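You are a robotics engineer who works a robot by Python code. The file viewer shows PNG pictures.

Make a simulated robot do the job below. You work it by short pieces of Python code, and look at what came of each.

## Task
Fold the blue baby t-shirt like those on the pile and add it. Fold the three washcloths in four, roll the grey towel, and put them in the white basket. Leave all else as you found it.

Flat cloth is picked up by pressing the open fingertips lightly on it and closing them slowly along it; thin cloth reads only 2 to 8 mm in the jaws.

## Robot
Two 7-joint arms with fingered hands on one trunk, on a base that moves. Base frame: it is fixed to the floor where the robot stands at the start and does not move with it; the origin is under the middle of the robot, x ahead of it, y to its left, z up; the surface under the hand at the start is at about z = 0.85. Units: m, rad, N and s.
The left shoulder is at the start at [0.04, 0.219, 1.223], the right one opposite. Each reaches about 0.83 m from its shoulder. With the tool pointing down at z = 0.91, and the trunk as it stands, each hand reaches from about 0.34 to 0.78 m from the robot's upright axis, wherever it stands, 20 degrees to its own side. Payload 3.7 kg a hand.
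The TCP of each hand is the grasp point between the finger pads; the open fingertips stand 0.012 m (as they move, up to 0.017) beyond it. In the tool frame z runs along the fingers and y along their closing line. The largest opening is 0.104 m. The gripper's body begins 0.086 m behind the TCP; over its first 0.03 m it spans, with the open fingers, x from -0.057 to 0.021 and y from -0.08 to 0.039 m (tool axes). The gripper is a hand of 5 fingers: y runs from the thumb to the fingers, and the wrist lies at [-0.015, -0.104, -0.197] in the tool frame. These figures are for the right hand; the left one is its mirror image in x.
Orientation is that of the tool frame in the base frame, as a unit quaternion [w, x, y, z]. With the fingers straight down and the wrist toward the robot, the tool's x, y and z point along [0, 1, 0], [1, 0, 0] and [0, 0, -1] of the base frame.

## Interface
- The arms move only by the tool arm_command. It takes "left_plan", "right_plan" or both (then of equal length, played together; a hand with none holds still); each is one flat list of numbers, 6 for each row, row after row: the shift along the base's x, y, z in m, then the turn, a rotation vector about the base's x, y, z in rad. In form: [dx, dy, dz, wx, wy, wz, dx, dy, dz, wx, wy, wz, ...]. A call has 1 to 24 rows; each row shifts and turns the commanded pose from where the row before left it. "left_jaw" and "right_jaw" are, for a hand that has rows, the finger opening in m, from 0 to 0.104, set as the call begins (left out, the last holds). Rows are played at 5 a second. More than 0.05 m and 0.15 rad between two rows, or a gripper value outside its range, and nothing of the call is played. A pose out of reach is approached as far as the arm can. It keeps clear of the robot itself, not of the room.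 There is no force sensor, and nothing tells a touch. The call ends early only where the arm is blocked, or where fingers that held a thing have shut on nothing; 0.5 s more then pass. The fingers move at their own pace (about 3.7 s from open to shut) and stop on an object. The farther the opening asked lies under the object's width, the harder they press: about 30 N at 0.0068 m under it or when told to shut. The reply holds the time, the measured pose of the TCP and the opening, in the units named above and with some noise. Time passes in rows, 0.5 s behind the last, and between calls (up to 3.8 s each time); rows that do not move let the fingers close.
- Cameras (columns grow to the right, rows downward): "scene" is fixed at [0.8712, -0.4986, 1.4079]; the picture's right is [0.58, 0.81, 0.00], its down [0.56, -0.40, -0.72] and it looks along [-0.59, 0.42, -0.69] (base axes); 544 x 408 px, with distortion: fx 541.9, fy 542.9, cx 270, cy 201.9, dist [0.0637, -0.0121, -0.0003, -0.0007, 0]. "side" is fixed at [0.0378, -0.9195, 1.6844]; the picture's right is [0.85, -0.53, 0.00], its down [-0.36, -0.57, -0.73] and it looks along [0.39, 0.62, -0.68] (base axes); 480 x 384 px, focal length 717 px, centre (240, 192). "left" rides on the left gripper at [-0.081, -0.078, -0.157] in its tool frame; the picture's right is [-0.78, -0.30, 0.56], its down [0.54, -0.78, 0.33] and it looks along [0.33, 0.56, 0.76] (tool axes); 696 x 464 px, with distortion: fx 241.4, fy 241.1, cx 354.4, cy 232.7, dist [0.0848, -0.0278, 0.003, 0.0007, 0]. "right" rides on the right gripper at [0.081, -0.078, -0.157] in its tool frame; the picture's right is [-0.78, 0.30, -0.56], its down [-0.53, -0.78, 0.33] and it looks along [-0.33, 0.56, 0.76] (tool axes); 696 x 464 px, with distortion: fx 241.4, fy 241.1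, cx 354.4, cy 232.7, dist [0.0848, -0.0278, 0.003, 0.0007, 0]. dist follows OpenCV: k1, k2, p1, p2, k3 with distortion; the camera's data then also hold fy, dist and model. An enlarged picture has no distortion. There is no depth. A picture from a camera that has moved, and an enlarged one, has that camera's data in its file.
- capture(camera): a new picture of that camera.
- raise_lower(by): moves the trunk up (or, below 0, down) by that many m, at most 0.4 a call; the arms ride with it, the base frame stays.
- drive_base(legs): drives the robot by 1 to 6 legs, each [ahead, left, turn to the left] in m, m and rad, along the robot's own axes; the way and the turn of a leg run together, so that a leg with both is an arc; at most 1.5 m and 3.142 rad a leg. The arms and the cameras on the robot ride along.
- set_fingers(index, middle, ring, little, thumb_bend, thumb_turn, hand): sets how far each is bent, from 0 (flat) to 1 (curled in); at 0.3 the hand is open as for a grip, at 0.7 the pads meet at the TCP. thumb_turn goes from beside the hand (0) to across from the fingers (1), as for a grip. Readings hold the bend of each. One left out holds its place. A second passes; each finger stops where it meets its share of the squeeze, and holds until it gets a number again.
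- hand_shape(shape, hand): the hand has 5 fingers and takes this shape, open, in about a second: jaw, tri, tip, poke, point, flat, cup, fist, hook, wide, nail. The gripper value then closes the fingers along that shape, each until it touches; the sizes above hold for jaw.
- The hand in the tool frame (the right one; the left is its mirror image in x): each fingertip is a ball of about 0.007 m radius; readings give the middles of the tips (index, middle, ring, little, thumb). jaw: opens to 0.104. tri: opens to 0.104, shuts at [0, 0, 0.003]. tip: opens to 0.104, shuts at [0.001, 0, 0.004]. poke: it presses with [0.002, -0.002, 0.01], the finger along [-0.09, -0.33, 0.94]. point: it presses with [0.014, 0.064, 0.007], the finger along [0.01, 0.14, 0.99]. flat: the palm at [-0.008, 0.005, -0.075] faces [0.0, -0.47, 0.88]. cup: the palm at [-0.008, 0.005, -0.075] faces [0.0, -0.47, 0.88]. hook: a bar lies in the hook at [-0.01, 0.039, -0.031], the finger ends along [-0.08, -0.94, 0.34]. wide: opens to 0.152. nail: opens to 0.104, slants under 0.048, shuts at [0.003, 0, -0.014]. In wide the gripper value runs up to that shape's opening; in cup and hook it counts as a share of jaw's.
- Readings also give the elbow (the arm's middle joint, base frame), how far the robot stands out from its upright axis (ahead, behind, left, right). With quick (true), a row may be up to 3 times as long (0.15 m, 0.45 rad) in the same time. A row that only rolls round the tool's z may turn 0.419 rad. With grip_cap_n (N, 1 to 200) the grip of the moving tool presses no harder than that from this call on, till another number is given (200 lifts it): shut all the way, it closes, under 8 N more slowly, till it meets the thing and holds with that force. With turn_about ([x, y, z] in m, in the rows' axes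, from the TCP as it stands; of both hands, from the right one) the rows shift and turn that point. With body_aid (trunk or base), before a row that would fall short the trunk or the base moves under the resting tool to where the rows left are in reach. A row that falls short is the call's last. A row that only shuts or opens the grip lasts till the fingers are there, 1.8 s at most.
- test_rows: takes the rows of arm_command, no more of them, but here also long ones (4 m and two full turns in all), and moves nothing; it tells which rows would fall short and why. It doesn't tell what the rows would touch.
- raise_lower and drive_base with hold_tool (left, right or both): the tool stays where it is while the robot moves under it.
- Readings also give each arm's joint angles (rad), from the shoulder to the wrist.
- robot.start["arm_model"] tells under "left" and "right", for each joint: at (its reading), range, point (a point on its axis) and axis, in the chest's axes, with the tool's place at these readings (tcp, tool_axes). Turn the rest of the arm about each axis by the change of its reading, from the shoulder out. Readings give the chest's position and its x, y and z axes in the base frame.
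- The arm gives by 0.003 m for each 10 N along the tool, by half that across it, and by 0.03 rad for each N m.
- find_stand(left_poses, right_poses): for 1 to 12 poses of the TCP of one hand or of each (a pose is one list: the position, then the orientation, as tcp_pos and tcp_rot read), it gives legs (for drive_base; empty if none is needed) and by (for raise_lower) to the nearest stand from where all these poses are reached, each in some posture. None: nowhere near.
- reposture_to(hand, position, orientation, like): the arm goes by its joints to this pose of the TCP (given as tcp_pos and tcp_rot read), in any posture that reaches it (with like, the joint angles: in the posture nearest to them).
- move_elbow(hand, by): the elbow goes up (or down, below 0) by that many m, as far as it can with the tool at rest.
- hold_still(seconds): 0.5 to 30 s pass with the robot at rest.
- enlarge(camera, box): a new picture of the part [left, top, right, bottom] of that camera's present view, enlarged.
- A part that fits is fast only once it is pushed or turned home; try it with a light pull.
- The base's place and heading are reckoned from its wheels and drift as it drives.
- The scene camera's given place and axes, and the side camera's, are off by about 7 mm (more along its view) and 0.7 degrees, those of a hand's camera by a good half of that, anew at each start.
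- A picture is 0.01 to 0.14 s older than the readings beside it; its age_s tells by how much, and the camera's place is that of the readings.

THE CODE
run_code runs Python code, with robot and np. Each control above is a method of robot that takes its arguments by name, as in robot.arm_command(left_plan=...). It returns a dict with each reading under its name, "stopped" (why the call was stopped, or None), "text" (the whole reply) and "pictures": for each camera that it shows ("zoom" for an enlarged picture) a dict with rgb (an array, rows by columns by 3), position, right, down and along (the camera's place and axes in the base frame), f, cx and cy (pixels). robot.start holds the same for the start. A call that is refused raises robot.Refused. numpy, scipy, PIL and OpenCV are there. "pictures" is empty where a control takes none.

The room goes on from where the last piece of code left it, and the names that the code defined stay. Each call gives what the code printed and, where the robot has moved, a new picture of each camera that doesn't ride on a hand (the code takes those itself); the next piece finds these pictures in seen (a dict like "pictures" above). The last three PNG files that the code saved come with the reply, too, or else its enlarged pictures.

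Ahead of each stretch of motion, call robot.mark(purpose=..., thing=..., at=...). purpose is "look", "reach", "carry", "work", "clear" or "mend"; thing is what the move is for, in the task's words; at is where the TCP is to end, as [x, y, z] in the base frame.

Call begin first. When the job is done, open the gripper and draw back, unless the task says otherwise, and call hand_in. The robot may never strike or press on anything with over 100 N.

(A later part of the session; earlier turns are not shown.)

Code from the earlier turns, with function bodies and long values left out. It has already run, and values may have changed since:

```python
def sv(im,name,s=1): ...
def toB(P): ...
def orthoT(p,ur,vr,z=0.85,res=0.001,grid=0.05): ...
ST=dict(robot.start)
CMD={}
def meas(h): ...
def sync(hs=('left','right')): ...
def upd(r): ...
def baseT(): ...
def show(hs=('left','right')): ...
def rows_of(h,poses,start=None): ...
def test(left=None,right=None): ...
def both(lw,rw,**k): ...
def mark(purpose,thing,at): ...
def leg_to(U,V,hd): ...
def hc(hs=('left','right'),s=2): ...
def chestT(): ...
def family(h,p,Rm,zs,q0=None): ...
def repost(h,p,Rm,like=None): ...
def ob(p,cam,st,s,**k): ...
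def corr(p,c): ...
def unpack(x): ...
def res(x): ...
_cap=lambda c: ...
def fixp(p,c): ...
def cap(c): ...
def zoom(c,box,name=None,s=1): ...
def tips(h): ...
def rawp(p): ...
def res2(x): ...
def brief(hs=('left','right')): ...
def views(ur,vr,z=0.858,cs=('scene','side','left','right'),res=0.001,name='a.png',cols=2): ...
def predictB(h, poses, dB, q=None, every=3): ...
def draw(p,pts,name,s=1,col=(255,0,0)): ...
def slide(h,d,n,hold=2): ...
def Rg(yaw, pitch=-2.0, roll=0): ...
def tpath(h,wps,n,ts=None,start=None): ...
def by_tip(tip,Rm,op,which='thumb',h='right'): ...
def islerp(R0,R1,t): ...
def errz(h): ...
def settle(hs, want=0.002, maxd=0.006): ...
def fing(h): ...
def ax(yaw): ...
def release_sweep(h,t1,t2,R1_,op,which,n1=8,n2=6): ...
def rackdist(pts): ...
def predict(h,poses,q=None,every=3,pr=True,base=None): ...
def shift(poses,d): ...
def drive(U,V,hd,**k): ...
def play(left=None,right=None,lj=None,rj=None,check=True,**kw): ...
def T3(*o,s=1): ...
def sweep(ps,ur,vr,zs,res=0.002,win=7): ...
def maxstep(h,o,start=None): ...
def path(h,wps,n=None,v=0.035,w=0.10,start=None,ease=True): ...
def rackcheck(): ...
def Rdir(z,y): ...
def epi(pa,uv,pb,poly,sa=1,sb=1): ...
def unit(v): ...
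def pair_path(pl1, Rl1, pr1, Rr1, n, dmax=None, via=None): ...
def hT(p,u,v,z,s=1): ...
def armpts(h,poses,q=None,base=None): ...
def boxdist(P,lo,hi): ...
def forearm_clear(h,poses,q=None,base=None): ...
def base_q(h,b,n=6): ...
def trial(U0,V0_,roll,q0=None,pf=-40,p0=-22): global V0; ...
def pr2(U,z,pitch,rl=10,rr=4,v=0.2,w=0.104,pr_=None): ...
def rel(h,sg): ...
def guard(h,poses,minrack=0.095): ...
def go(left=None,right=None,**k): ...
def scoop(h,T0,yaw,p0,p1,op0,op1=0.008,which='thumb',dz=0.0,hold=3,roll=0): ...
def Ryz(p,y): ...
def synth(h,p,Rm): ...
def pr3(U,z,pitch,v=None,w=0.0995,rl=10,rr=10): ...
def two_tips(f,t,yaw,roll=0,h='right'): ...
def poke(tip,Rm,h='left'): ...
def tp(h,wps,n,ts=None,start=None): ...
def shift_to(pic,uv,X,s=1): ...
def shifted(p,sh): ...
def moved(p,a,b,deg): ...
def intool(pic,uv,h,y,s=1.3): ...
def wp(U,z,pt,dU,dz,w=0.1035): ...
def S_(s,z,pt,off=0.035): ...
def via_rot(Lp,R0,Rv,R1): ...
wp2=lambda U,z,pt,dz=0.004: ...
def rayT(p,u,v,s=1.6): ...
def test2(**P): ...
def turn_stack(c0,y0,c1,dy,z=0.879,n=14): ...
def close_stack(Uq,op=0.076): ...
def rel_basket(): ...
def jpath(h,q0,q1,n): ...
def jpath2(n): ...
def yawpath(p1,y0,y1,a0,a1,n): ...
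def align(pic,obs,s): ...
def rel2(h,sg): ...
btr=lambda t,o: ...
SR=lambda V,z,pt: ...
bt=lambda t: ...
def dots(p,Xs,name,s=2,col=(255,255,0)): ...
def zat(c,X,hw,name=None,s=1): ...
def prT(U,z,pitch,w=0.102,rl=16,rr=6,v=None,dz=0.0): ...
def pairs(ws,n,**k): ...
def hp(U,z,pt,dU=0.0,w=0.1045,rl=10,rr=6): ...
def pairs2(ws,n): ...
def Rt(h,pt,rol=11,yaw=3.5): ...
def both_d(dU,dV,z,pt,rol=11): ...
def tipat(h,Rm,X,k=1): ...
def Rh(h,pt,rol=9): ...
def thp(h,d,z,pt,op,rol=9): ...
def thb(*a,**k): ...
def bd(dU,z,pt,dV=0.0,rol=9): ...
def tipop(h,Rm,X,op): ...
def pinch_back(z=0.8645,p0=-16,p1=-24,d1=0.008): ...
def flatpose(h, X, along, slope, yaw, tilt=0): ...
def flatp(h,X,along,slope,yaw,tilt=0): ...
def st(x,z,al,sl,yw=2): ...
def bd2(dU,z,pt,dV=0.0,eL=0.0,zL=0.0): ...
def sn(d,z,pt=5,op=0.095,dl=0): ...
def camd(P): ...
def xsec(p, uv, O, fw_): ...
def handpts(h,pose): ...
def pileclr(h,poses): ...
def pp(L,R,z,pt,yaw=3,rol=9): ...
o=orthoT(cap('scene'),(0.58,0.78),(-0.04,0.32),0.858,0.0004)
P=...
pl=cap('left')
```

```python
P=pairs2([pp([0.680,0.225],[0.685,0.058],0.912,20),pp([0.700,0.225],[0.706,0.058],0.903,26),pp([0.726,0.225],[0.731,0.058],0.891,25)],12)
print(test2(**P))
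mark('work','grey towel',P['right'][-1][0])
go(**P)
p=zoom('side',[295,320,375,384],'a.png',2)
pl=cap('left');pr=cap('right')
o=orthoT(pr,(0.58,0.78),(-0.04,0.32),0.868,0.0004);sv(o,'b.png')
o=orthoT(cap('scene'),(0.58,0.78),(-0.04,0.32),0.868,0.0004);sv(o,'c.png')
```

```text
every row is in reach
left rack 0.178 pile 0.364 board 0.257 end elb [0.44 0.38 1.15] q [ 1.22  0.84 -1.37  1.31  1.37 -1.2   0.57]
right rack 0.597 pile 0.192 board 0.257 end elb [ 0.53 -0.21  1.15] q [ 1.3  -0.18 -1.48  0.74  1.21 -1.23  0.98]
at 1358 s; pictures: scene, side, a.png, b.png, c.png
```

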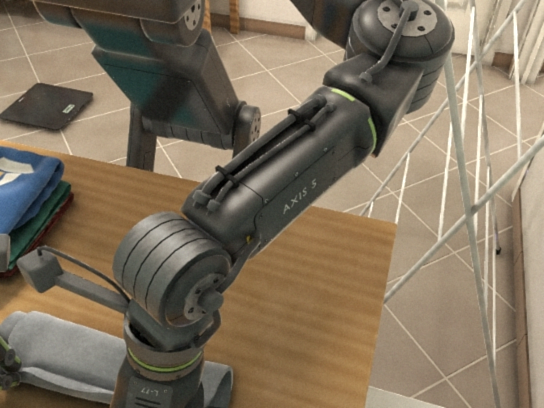

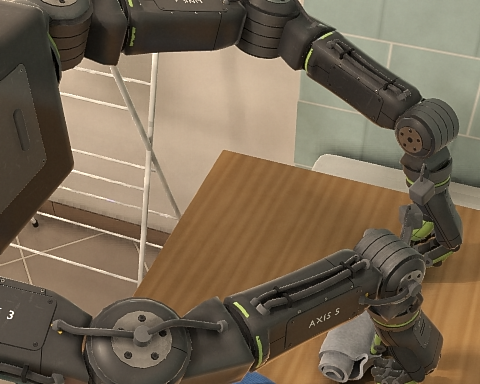

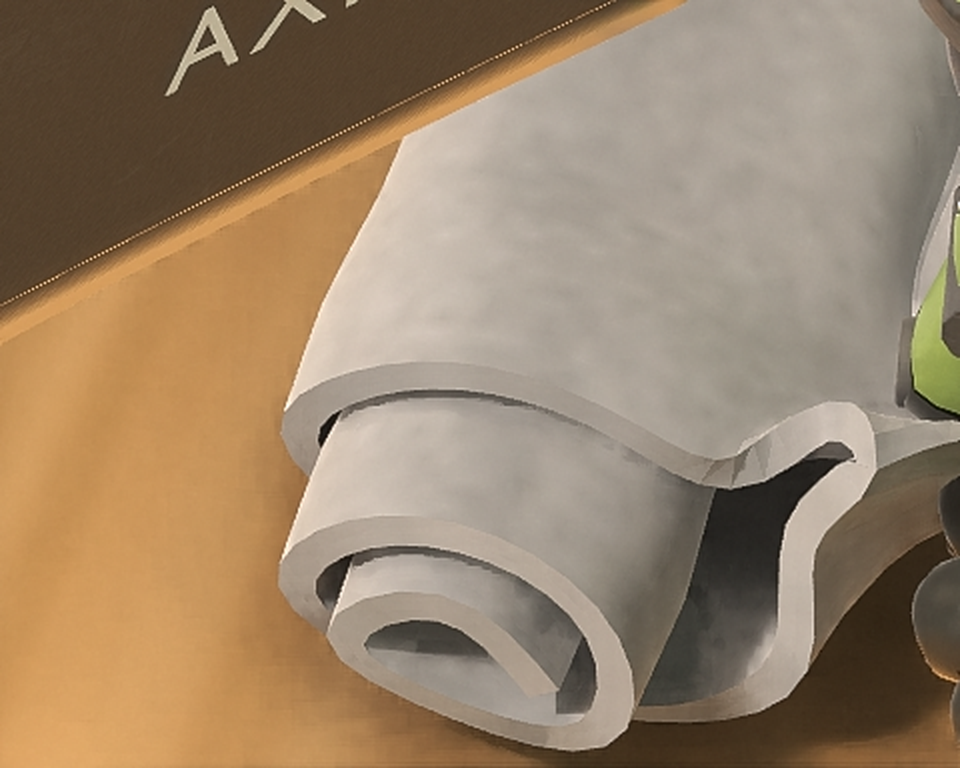

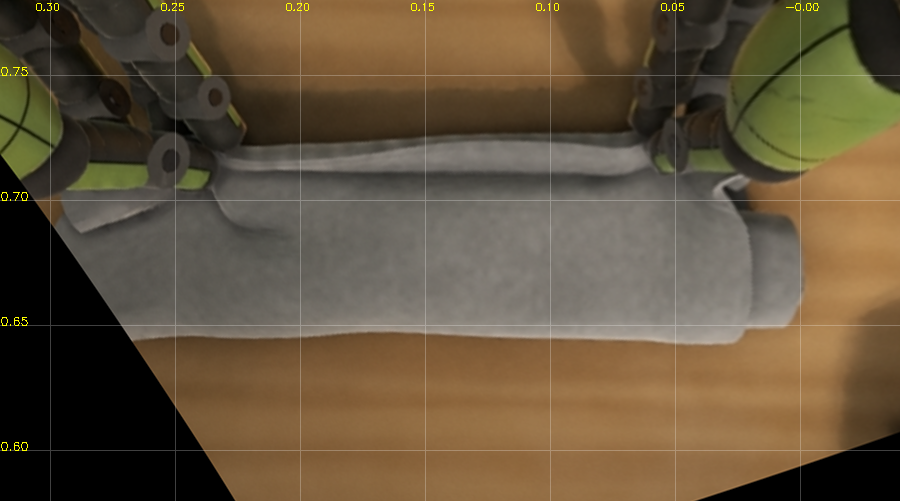

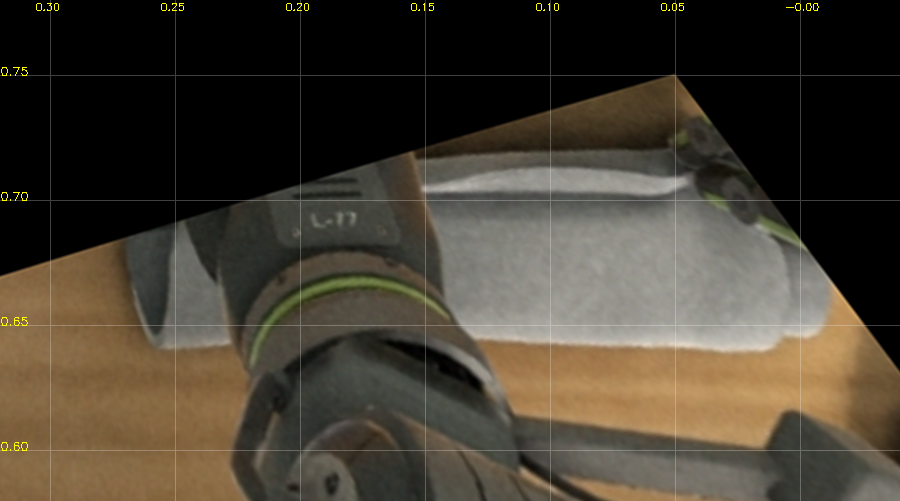

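```python
def astr(h,Vt,Ub):
    sx=1 if h=='right' else -1
    x0=tips(h)[1]
    ops=np.minimum(0.0056*np.arange(1,20),0.092)
    t=np.arange(1,20)
    pts=np.interp(t,[0,7,12,16,19],[25,24,18,9,1])
    zs=np.interp(t,[0,7,12,16,19],[x0[2],0.885,0.881,0.875,0.867])
    Us=np.interp(t,[0,4,12,19],[x0[0],x0[0]+0.003,Ub+0.107,Ub+0.106])
    Vs=np.interp(t,[0,19],[x0[1],Vt-0.011*sx+0.003])
    yw=np.interp(t,[0,19],[3,0])
    return [tipop(h,Rg(y_,p_,-9 if h=='left' else 9),[u_,v_,z_],o_) for y_,p_,u_,v_,z_,o_ in zip(yw,pts,Us,Vs,zs,ops)]
WL=astr('left',0.222,0.632)
for w,o_ in list(zip(WL,np.minimum(0.0056*np.arange(1,20),0.092)))[::3]:
    print(w[0].round(3),(w[0]+w[1]@[0,-(0.0075+o_/2),0.003]).round(3))
print(test2(left=WL),camd(dict(left=WL,right=[CMD['right']]*len(WL))))
guard('left',WL)
```

```text
[0.72  0.223 0.894] [0.71  0.222 0.896]
[0.715 0.223 0.898] [0.697 0.222 0.903]
[0.711 0.224 0.901] [0.685 0.222 0.909]
[0.706 0.224 0.9  ] [0.672 0.223 0.91 ]
[0.699 0.224 0.897] [0.656 0.223 0.906]
[0.688 0.225 0.889] [0.636 0.224 0.894]
[0.685 0.226 0.874] [0.632 0.225 0.872]
every row is in reach 0.05488837674426321
left rack 0.174 pile 0.346 board 0.215 end elb [0.35 0.43 1.15] q [ 1.01  1.15 -1.39  1.82  0.86 -0.76  0.95]
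at 1362 s; pictures: scene, side
```

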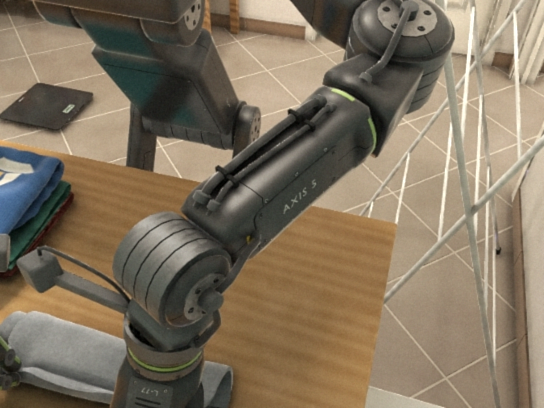

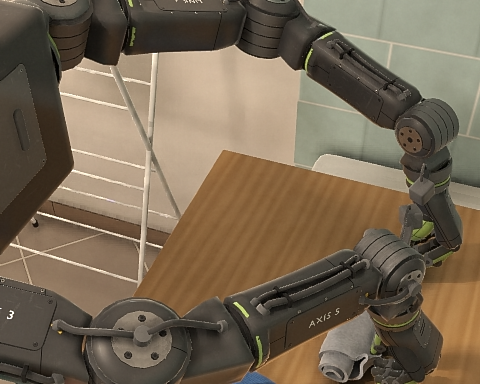

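```python
mark('reach','grey towel',WL[-1][0])
go(left=WL[:15],lj=0.092)
brief(('left',))
p=zoom('side',[295,320,375,384],'a.png')
pr=cap('right');sv(pr['rgb'],'c.png')
o=orthoT(pr,(0.58,0.78),(-0.04,0.32),0.868,0.0004);sv(o,'b.png')
```

```text
left rack 0.185 pile 0.359 board 0.248 end elb [0.38 0.42 1.16] q [ 1.13  1.08 -1.39  1.71  1.14 -0.96  0.78]
left cmd [0.6917, 0.2248, 0.8916] err [ 0.   0.8 -0.7] rot [ 0.4 -0.  -0.2] open 0.0912 tipz [0.878, 0.874, 0.8766, 0.8913, 0.8984] [0.34, 0.35, 0.35, 0.35, 0.36, 0.98]
at 1366 s; pictures: scene, side, a.png, c.png, b.png
```

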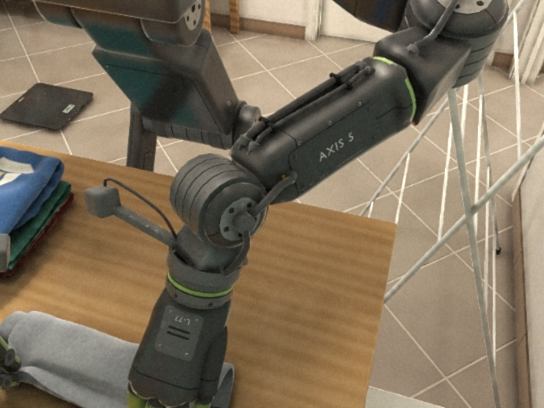

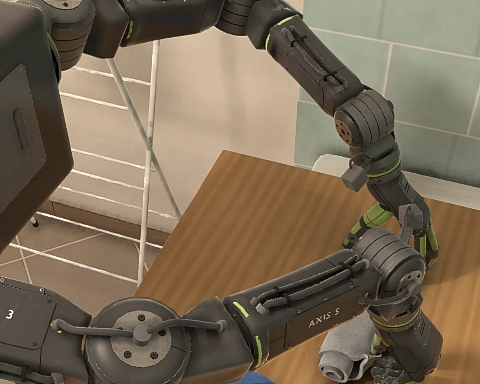

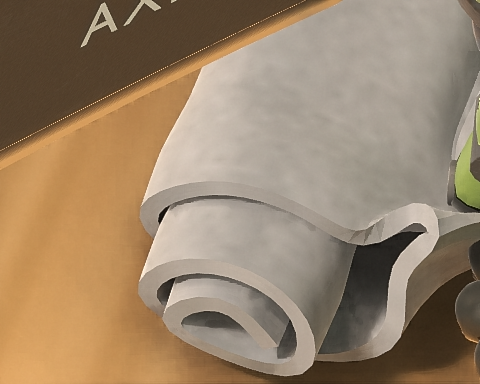

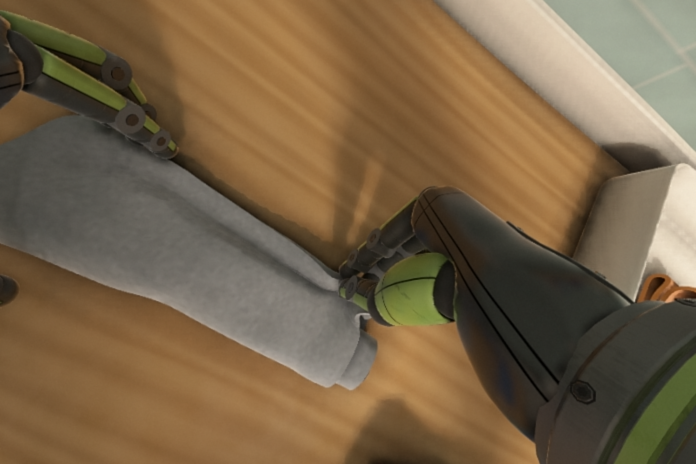

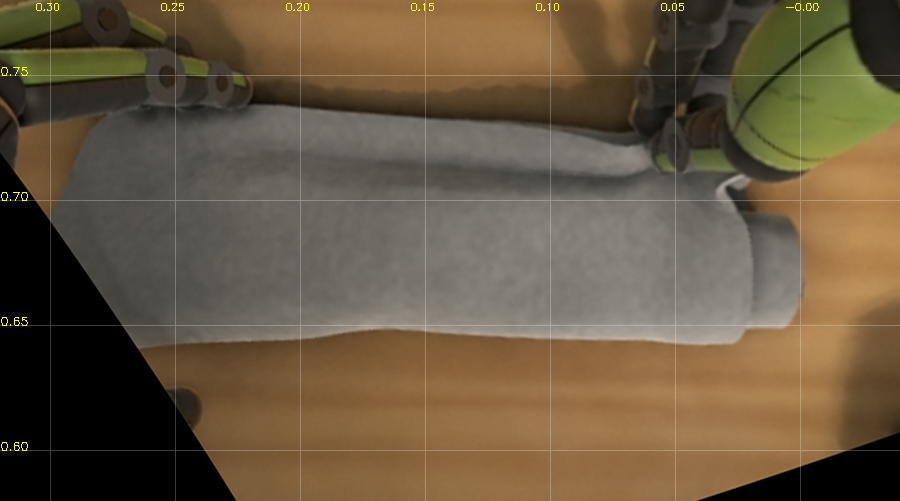

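```python
go(left=WL[15:])
WR=astr('right',0.052,0.632)
print(test2(right=WR),camd(dict(right=WR,left=[CMD['left']]*len(WR))))
mark('reach','grey towel',WR[-1][0])
go(right=WR[:15],rj=0.092)
brief()
p=zoom('side',[295,320,375,384],'a.png')
pl=cap('left');sv(pl['rgb'],'c.png')
o=orthoT(pl,(0.58,0.78),(-0.04,0.32),0.868,0.0004);sv(o,'b.png')
```

```text
left rack 0.174 pile 0.346 board 0.215 end elb [0.35 0.43 1.15] q [ 1.    1.15 -1.38  1.82  0.86 -0.76  0.95]
every row is in reach 0.060637243073449004
right rack 0.608 pile 0.179 board 0.248 end elb [ 0.54 -0.27  1.14] q [ 1.29  0.02 -1.6   1.32  0.88 -1.24  1.48]
left cmd [0.6851, 0.2258, 0.8736] err [-0.5  0.8  0.4] rot [ 0.   0.1 -0.1] open 0.0912 tipz [0.8705, 0.8663, 0.8687, 0.8837, 0.872] [0.34, 0.35, 0.35, 0.35, 0.36, 0.98]
right cmd [0.6915, 0.0539, 0.8916] err [-1.7 -1.6 -0.1] rot [ 0.1 -0.   0.1] open 0.0945 tipz [0.8779, 0.8756, 0.8773, 0.8908, 0.8996] [0.34, 0.34, 0.34, 0.35, 0.33, 0.97]
at 1371 s; pictures: scene, side, a.png, c.png, b.png
```

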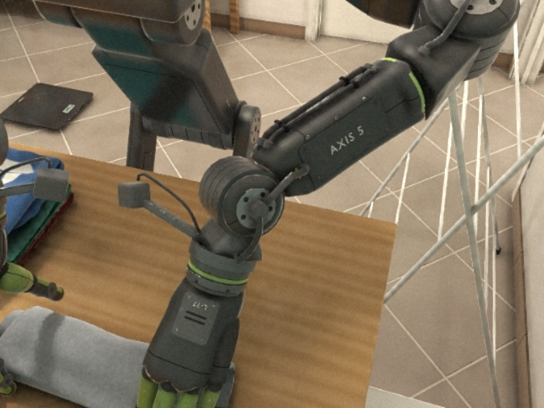

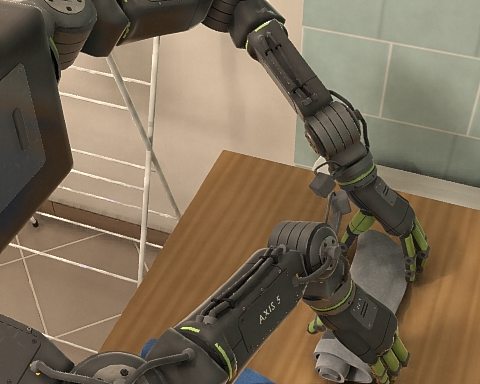

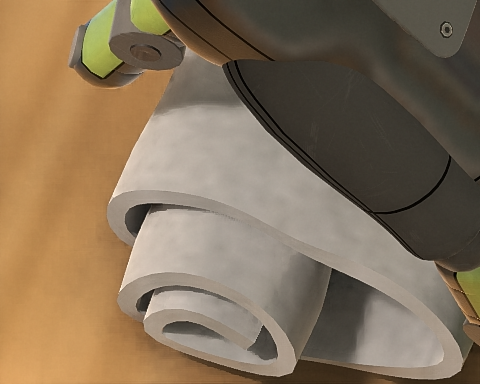

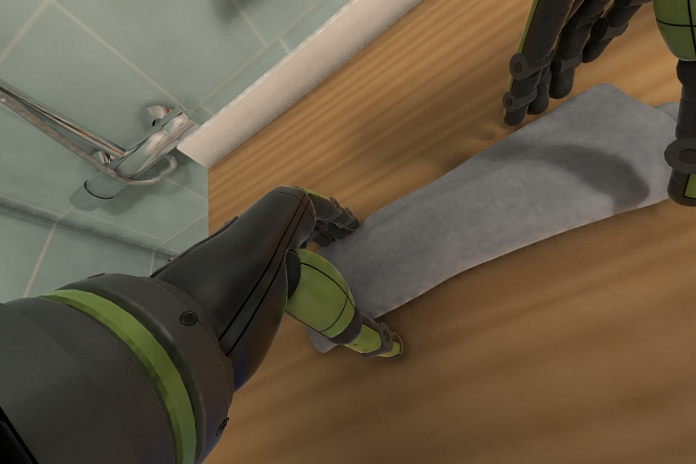

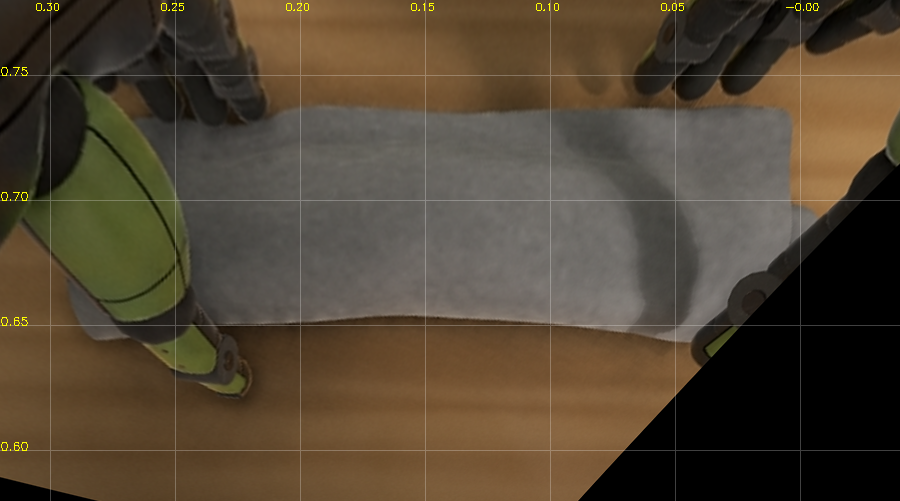

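```python
WR2=[(w[0]+np.array([0.003,0,0])*k,w[1]) for w,k in zip(WR[15:],(0.7,1,1,1))]
go(right=WR2)
brief(('right',))
n=9
def clos(h,V,i,n,U0):
    f=(i+1)/n
    op=0.092-0.0056*(i+1)
    Rm=Rg(0,np.interp(f,[0,1],[1,0]),-9 if h=='left' else 9)
    return by_tip([np.interp(f,[0,0.4,1],[U0,0.640,0.643]),V,np.interp(f,[0,1],[0.872,0.873])],Rm,op,'thumb',h)
WLc=[clos('left',0.225,i,n,0.632) for i in range(n)];WRc=[clos('right',0.055,i,n,0.635) for i in range(n)]
print(camd(dict(left=WLc,right=WRc)),WLc[-1][0],WRc[-1][0])
mark('work','grey towel',WRc[-1][0])
go(left=WLc,right=WRc,lj=0.044,rj=0.044)
brief()
p=zoom('side',[295,320,375,384],'a.png')
pl=cap('left');sv(pl['rgb'],'b.png');pr=cap('right');sv(pr['rgb'],'c.png')
```

```text
right rack 0.588 pile 0.149 board 0.215 end elb [ 0.54 -0.27  1.13] q [ 1.26  0.03 -1.7   1.43  0.63 -1.23  1.69]
right cmd [0.6881, 0.0542, 0.8736] err [-2.  -2.9  0.4] rot [-0.2 -0.1  0.2] open 0.0945 tipz [0.8698, 0.8675, 0.8695, 0.8832, 0.8723] [0.34, 0.34, 0.34, 0.35, 0.33, 0.97]
0.060053517636461565 [0.671 0.225 0.876] [0.671 0.055 0.876]
left rack 0.167 pile 0.346 board 0.215 end elb [0.34 0.44 1.15] q [ 0.97  1.19 -1.37  1.89  0.8  -0.75  1.  ]
right rack 0.573 pile 0.150 board 0.215 end elb [ 0.54 -0.28  1.13] q [ 1.27  0.03 -1.73  1.5   0.6  -1.27  1.75]
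left cmd [0.6713, 0.2255, 0.876] err [-0.9  0.7 -0.1] rot [ 0.4 -0.1 -0. ] open 0.0258 tipz [0.8729, 0.8712, 0.8717, 0.8816, 0.8731] [0.61, 0.61, 0.64, 0.65, 0.6, 1.0]
right cmd [0.6713, 0.0545, 0.876] err [-1.7 -2.   0. ] rot [-0.   0.1 -0.2] open 0.0273 tipz [0.8742, 0.8715, 0.8714, 0.8813, 0.8737] [0.62, 0.62, 0.65, 0.65, 0.58, 1.0]
at 1375 s; pictures: scene, side, a.png, b.png, c.png
```

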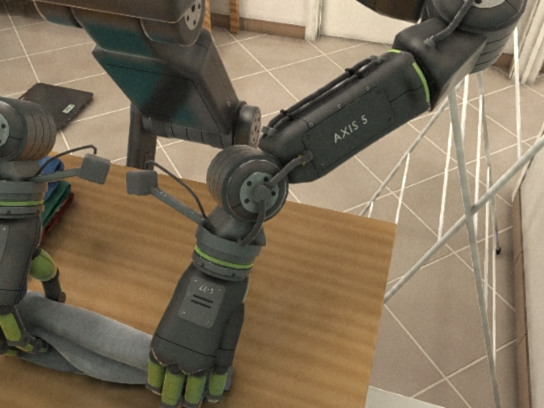

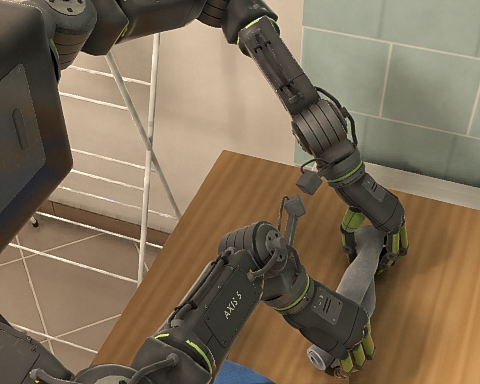

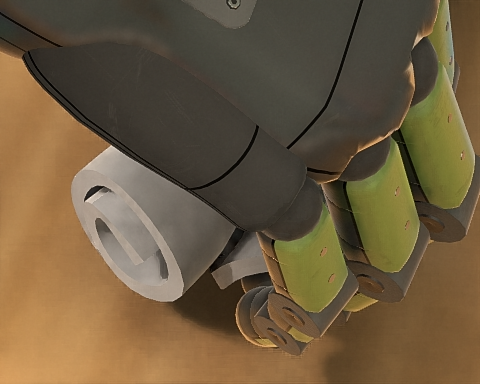

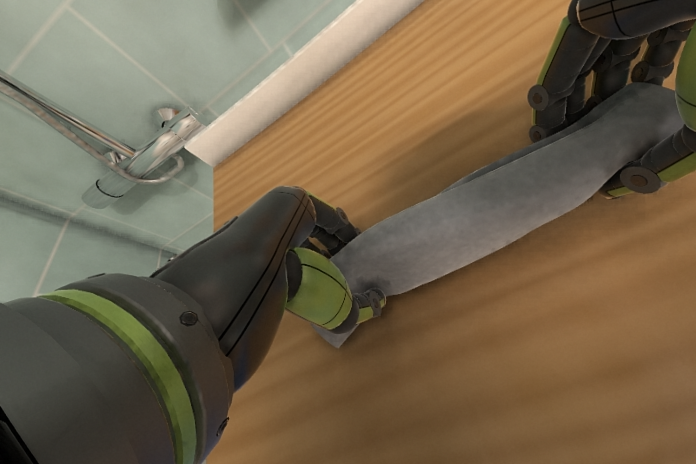

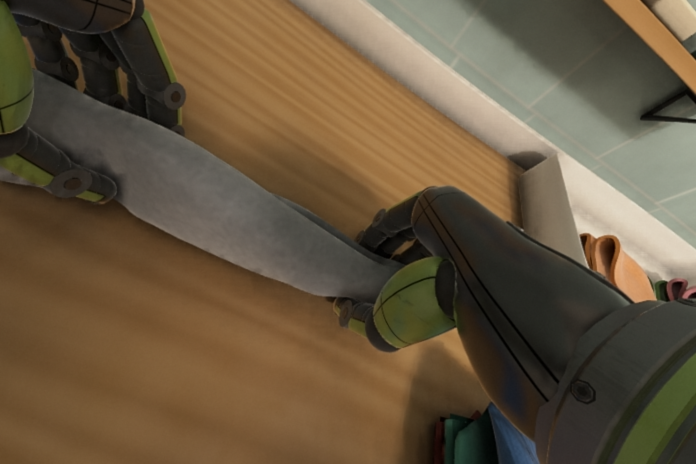

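```python
p2=zoom('scene',[0,280,260,408],'a.png',2)
p=zoom('side',[300,215,420,384],'b.png',2)
p3=zoom('left',[420,60,696,260],'c.png')
```

```text
at 1375 s; pictures: a.png, b.png, c.png
```

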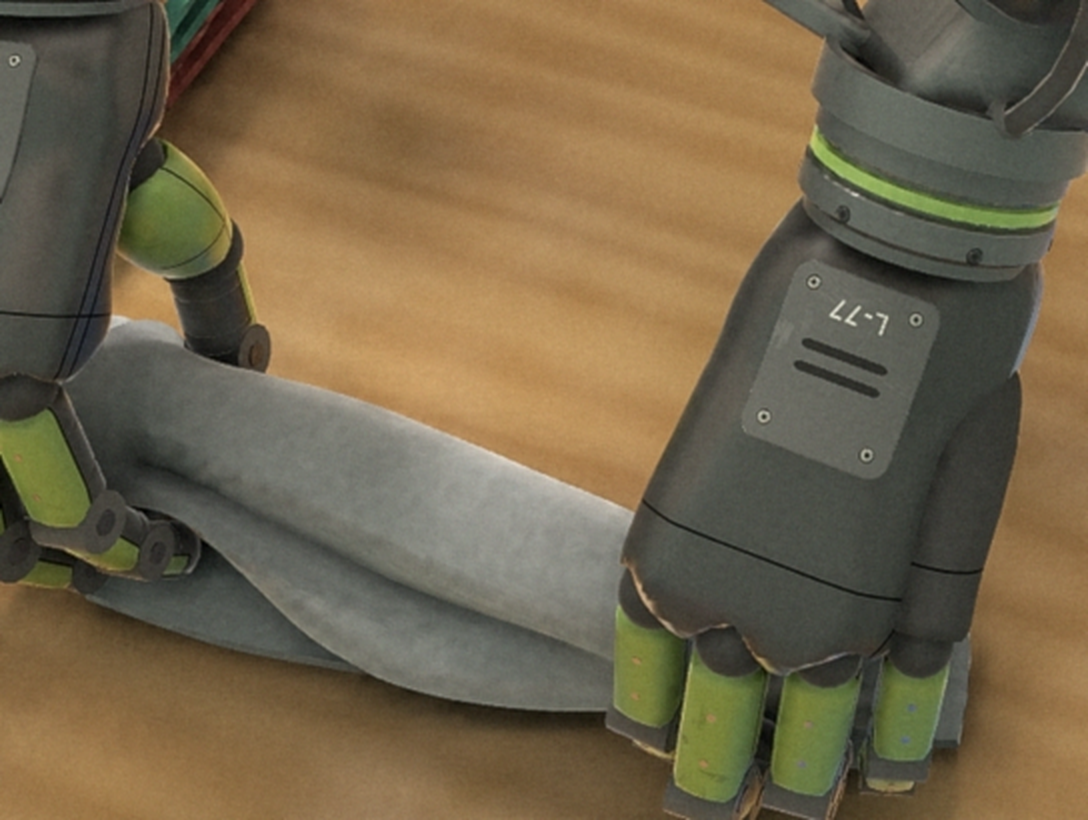

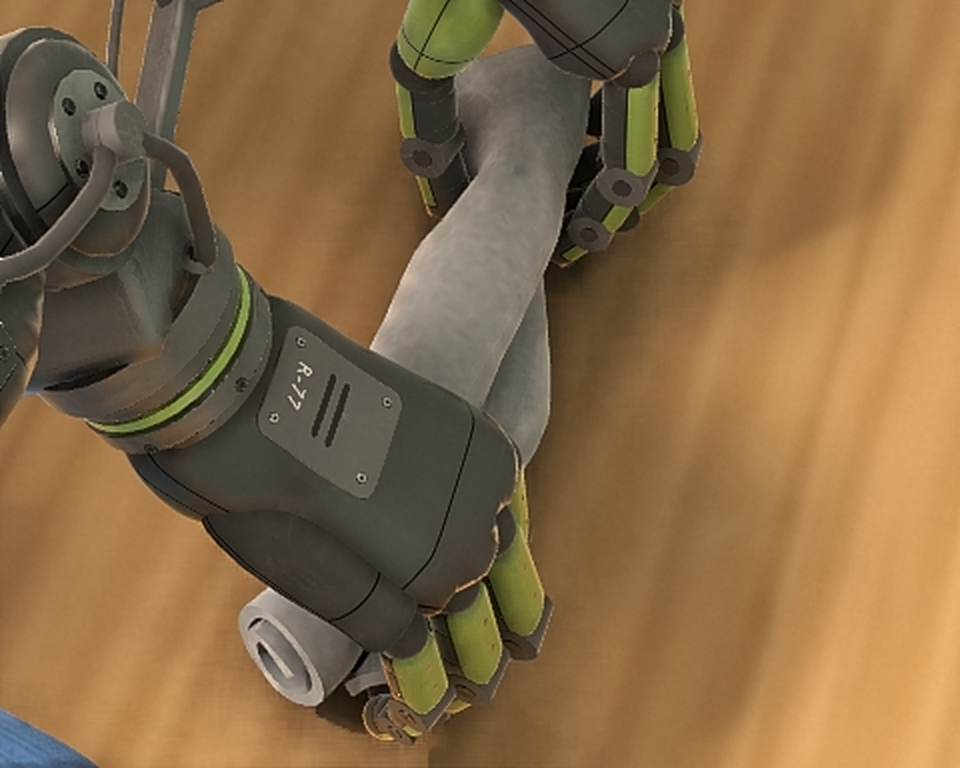

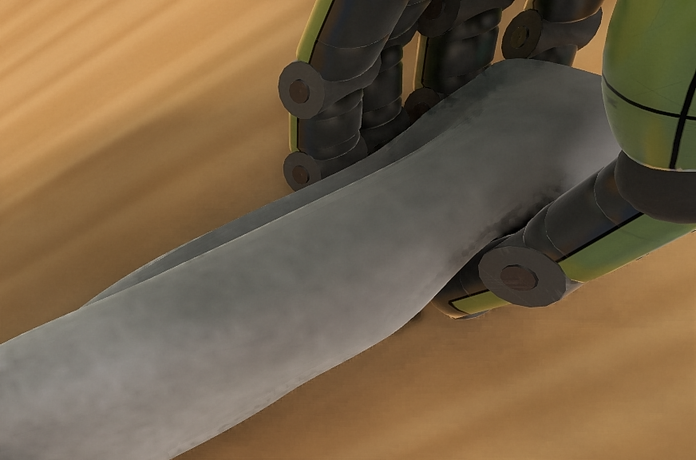

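```python
hold=pp([0.6705,0.2245],[0.6705,0.0555],0.877,0,0)
mark('work','grey towel',hold[1][0])
go(left=[hold[0]]*5,right=[hold[1]]*5,lj=0.0,rj=0.0)
brief()
P=pairs2([pp([0.672,0.2245],[0.672,0.0555],0.905,0,0),pp([0.676,0.2245],[0.676,0.0555],0.945,0,0)],7)
mark('carry','grey towel',P['right'][-1][0])
go(**P)
brief()
p2=zoom('scene',[0,250,280,408],'a.png',2)
p=zoom('side',[290,190,420,384],'b.png',2)
pl=cap('left');sv(pl['rgb'],'c.png')
```

```text
left rack 0.166 pile 0.345 board 0.216 end elb [0.34 0.44 1.15] q [ 0.97  1.19 -1.36  1.89  0.8  -0.76  1.  ]
right rack 0.571 pile 0.150 board 0.216 end elb [ 0.54 -0.28  1.13] q [ 1.26  0.03 -1.72  1.5   0.59 -1.28  1.75]
left cmd [0.6705, 0.2245, 0.877] err [-0.9  0.9 -0.1] rot [ 0.4 -0.1 -0. ] open 0.0099 tipz [0.875, 0.8715, 0.8721, 0.8826, 0.8757] [0.65, 0.66, 0.67, 0.7, 0.64, 1.0]
right cmd [0.6705, 0.0555, 0.877] err [-1.5 -2.7 -0.3] rot [-0.1  0.1 -0.2] open 0.012 tipz [0.8744, 0.8707, 0.8707, 0.8821, 0.876] [0.66, 0.65, 0.67, 0.7, 0.64, 1.0]
left rack 0.163 pile 0.348 board 0.221 end elb [0.34 0.44 1.17] q [ 1.1   1.24 -1.31  1.96  0.97 -0.9   0.92]
right rack 0.561 pile 0.155 board 0.221 end elb [ 0.55 -0.28  1.16] q [ 1.37  0.05 -1.63  1.58  0.71 -1.37  1.69]
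left cmd [0.676, 0.2245, 0.945] err [-0.9  0.  -0. ] rot [ 0.3 -0.1 -0.2] open 0.0081 tipz [0.9419, 0.9393, 0.9398, 0.9496, 0.943] [0.64, 0.66, 0.69, 0.71, 0.65, 1.0]
right cmd [0.676, 0.0555, 0.945] err [-1.9 -1.9  0.5] rot [-0.  -0.   0.3] open 0.0081 tipz [0.9437, 0.9394, 0.9398, 0.9504, 0.9443] [0.65, 0.65, 0.7, 0.71, 0.64, 1.0]
at 1379 s; pictures: scene, side, a.png, b.png, c.png
```

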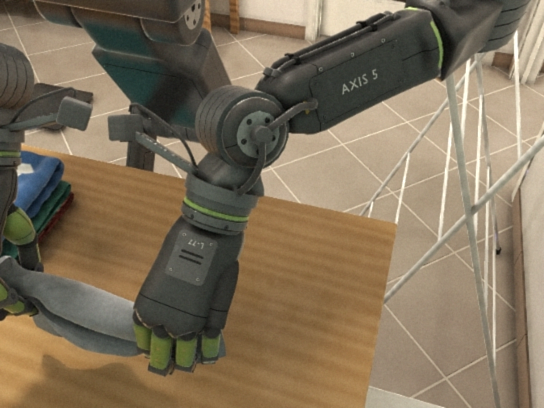

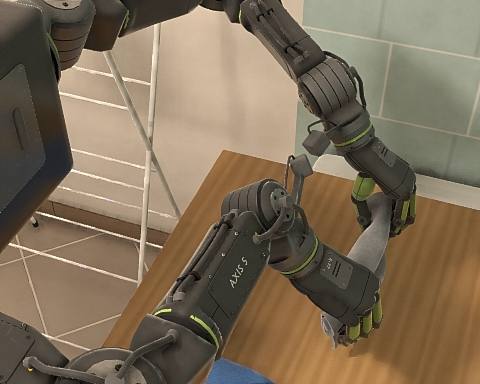

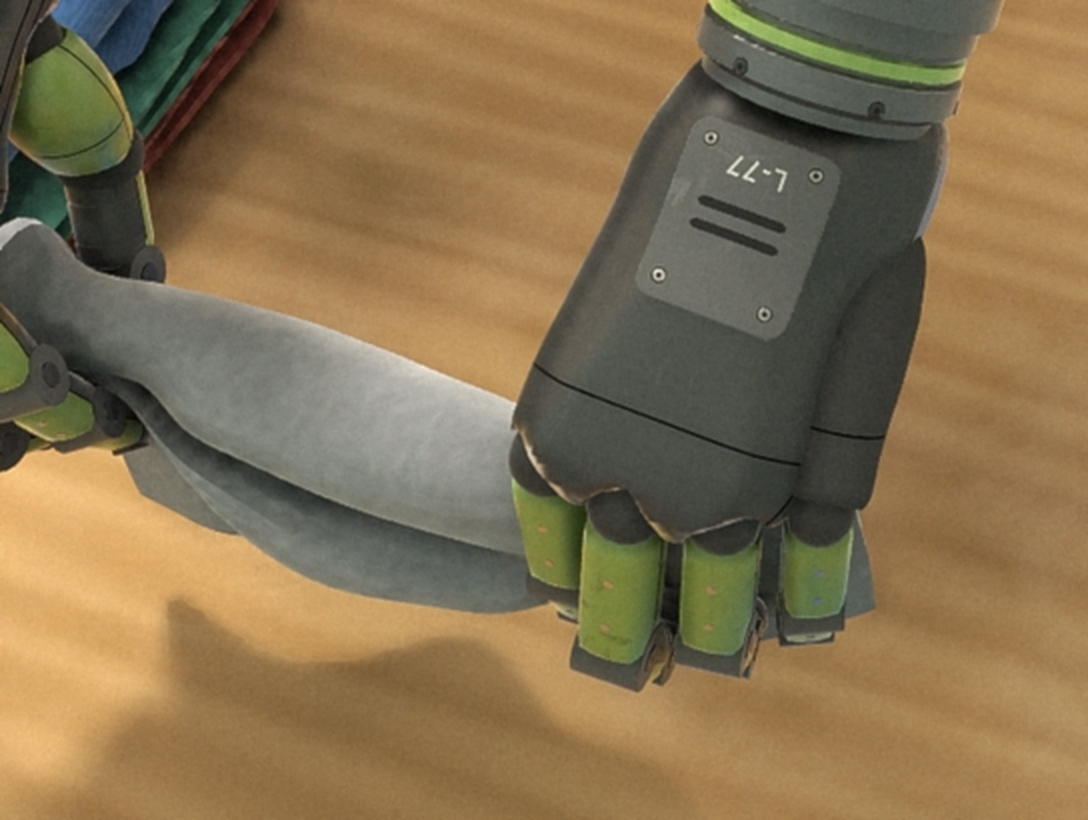

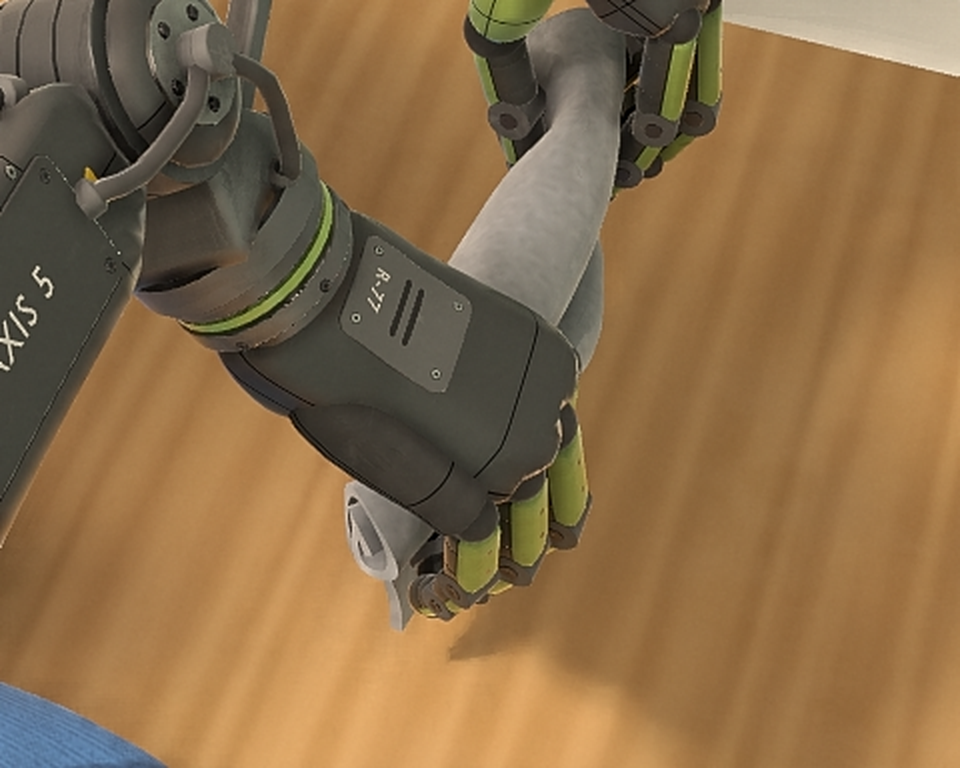

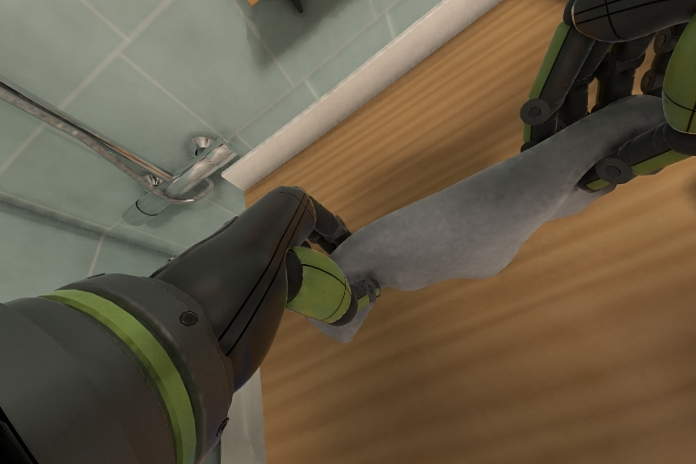

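```python
T3((p,402,628),(p2,143,497),s=2)
def ph(U,Vc,z,pt,yaw=0,half=0.0845,rol=9):
    d=np.array([-np.sin(np.radians(yaw)),np.cos(np.radians(yaw))])*half
    return pp(np.array([U,Vc])+d,np.array([U,Vc])-d,z,pt,yaw,rol)
P=pairs2([ph(0.69,0.10,0.995,-2),ph(0.72,0.0,1.015,-6),ph(0.745,-0.072,1.02,-10)],14)
print(test2(**P),camd(P));guard('left',P['left']);guard('right',P['right'])
print({k:ST[k] for k in ST if 'base' in k or 'chest' in k or 'trunk' in k or 'stand' in k})
def QP(pose):
    pB=toB(pose[0]);return pose
```

```text
[0.666 0.038 0.88 ] [0.001, 0.001]
every row is in reach 0.05811491084622017
left rack 0.164 pile 0.283 board 0.293 end elb [0.49 0.32 1.15] q [ 1.29  0.63 -1.33  1.88  0.64 -1.29  1.3 ]
right rack 0.561 pile 0.222 board 0.293 end elb [ 0.49 -0.47  1.2 ] q [ 1.48  0.69 -1.57  1.91  0.71 -1.17  1.45]
{'trunk travel left (down, up)': [-0.464, 0.008], 'stands out': [0.54, 0.29, 0.58, 0.28], 'chest position': [0.0607, -0.1973, 1.2268], 'chest axes': [[0.6173, -0.7867, -0.0026], [0.7867, 0.6173, -0.002], [0.0032, -0.0008, 1.0]]}
at 1379 s; pictures: scene, side
```

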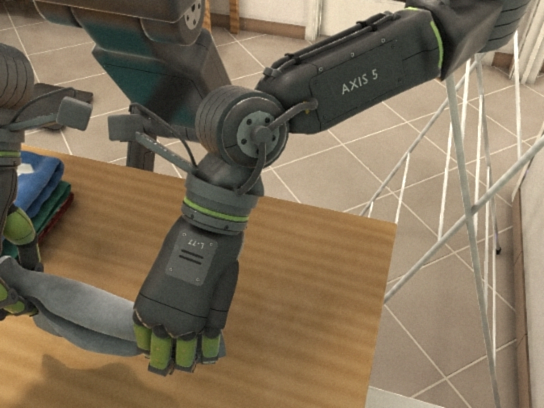

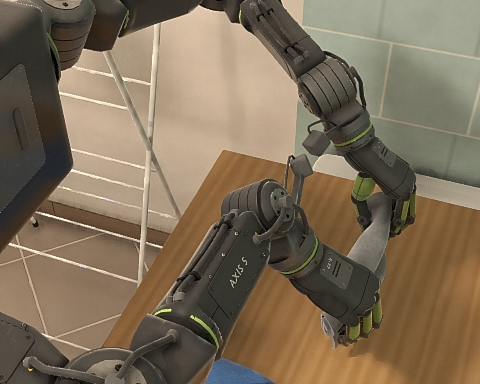

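```python
mark('carry','grey towel',P['right'][-1][0])
go(**P)
mark('carry','grey towel',[0.75,-0.415,1.02])
r=drive(0.196,-0.335,0.0)
print(r['stopped'],baseT());brief()
pl=cap('left');pr=cap('right');sv(pl['rgb'],'a.png');sv(pr['rgb'],'b.png')
```

```text
left rack 0.164 pile 0.283 board 0.293 end elb [0.49 0.32 1.15] q [ 1.29  0.63 -1.33  1.88  0.64 -1.29  1.3 ]
right rack 0.561 pile 0.222 board 0.293 end elb [ 0.49 -0.47  1.2 ] q [ 1.48  0.69 -1.57  1.91  0.71 -1.17  1.45]
None [ 0.198 -0.345  0.017]
left cmd [0.7524, -0.2621, 1.02] err [0. 0. 0.] rot [0. 0. 0.] open 0.0048 tipz [1.0182, 1.0149, 1.0156, 1.0259, 1.0163] [0.63, 0.66, 0.7, 0.71, 0.66, 1.0]
right cmd [0.7499, -0.433, 1.0198] err [0. 0. 0.] rot [0. 0. 0.] open 0.0048 tipz [1.0187, 1.0141, 1.0156, 1.0255, 1.0157] [0.63, 0.64, 0.7, 0.71, 0.66, 1.0]
at 1385 s; pictures: scene, side, a.png, b.png
```

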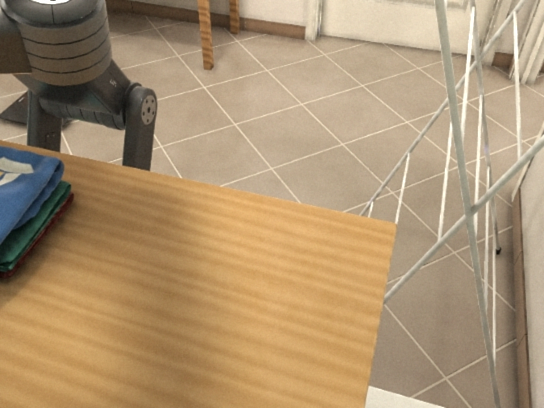

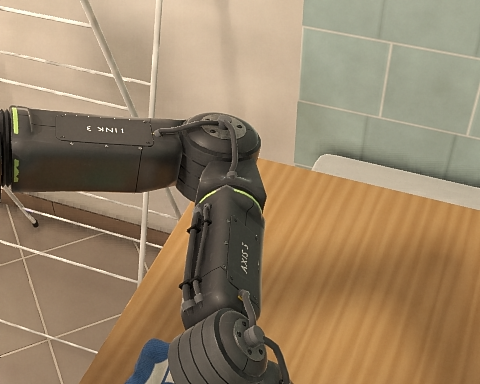

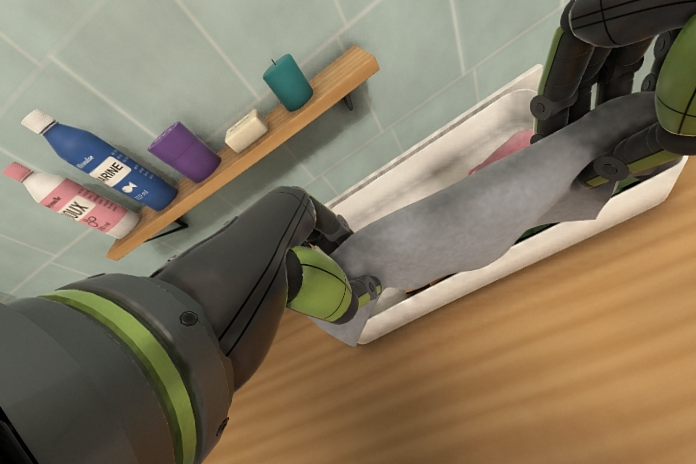

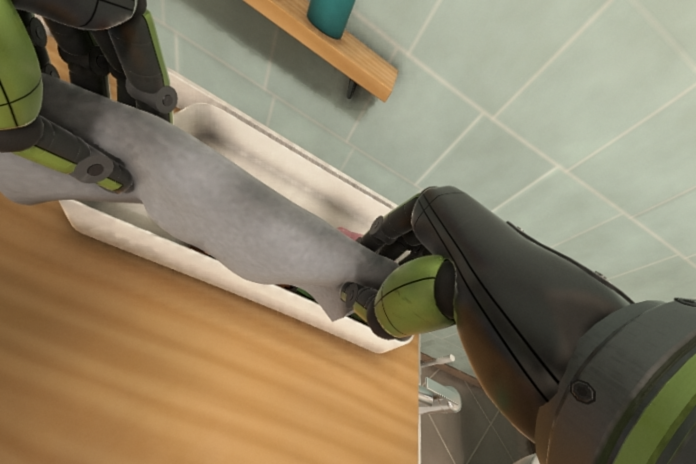

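```python
T3((pl,379,68),(pr,388,101))
o=orthoT(pl,(0.72,1.08),(-0.62,-0.12),0.913,0.0006);sv(o,'a.png')
o=orthoT(pr,(0.72,1.08),(-0.62,-0.12),0.913,0.0006);sv(o,'b.png')
for U,z,pt in [(0.97,0.99,-14),(0.97,0.93,-14),(0.965,0.93,-18),(0.94,0.888,-14),(0.94,0.888,-8),(0.97,0.96,-20)]:
    P=pairs2([ph(U,-0.335,z,pt)],8)
    print(U,z,pt,test2(**P))
```

```text
[ 1.119 -0.403  1.022] [0.003, 0.003]
0.97 0.99 -14 every row is in reach
0.97 0.93 -14 every row is in reach
0.965 0.93 -18 every row is in reach
0.94 0.888 -14 every row is in reach
0.94 0.888 -8 every row is in reach
0.97 0.96 -20 every row is in reach
at 1385 s; pictures: scene, side, a.png, b.png
```

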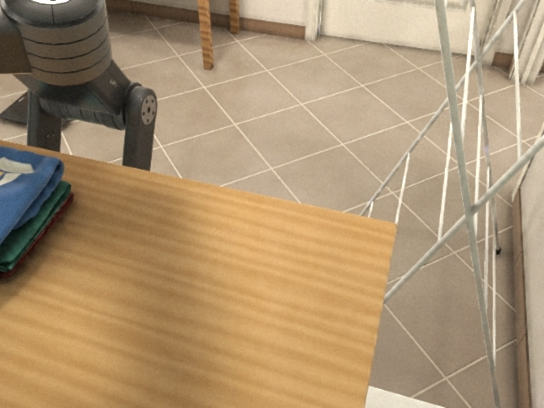

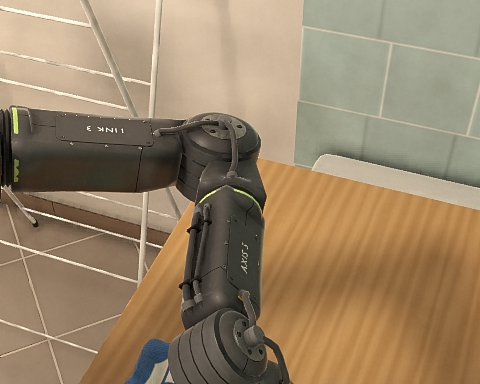

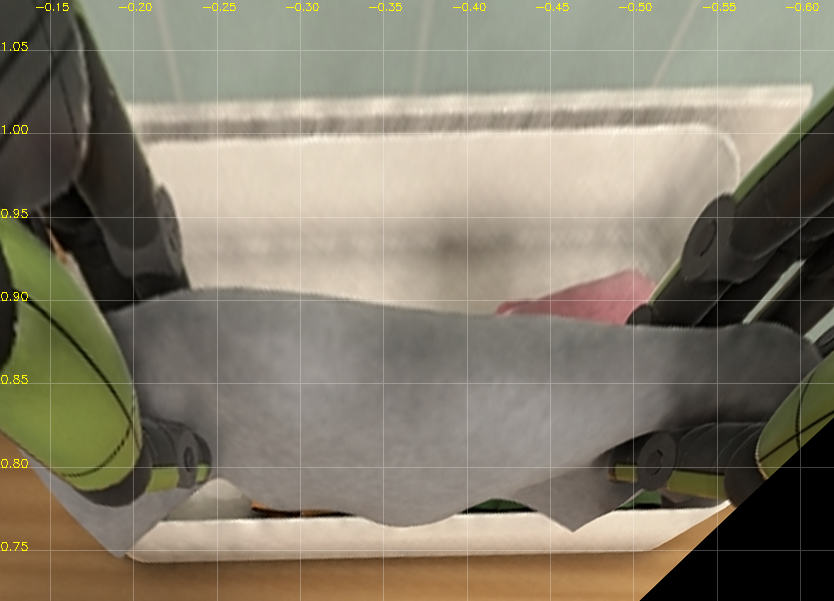

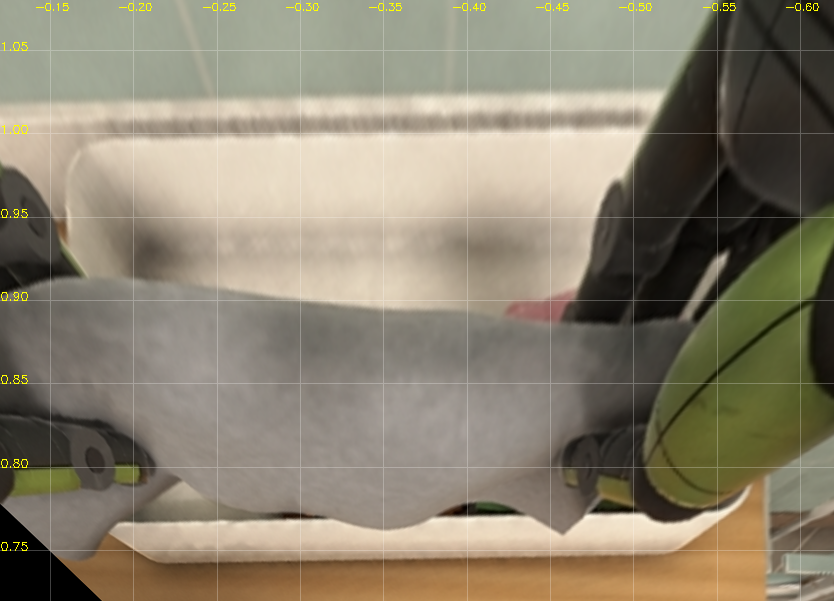

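```python
P=pairs2([ph(0.85,-0.338,1.02,-10,0.5),ph(0.945,-0.33,1.005,-12,0.8)],10)
print(test2(**P),camd(P))
mark('carry','grey towel',P['right'][-1][0])
go(**P)
brief()
pl2=cap('left');pr2=cap('right');sv(pl2['rgb'],'a.png')
o=orthoT(pl2,(0.74,1.04),(-0.60,-0.14),0.88,0.0005);sv(o,'b.png')
o=orthoT(pr2,(0.74,1.04),(-0.60,-0.14),0.88,0.0005);sv(o,'c.png')
```

```text
every row is in reach 0.05789359870653014
left rack 0.442 pile 0.240 board 0.305 end elb [ 0.55 -0.06  1.17] q [ 1.37  0.26 -1.31  0.88  0.84 -0.83  0.8 ]
right rack 0.862 pile 0.381 board 0.319 end elb [ 0.55 -0.61  1.19] q [ 1.46  0.23 -1.54  0.83  1.   -0.74  0.86]
left cmd [0.9438, -0.2455, 1.005] err [0.3 1.2 0.2] rot [-0.2  0.2  0. ] open 0.0042 tipz [1.0047, 0.9998, 1.0009, 1.011, 1.0012] [0.63, 0.66, 0.7, 0.71, 0.66, 1.0]
right cmd [0.9462, -0.4145, 1.005] err [1.1 1.5 0.3] rot [0.  0.1 0.2] open 0.0045 tipz [1.005, 0.9998, 1.0013, 1.0111, 1.0012] [0.63, 0.64, 0.7, 0.71, 0.66, 1.0]
at 1388 s; pictures: scene, side, a.png, b.png, c.png
```

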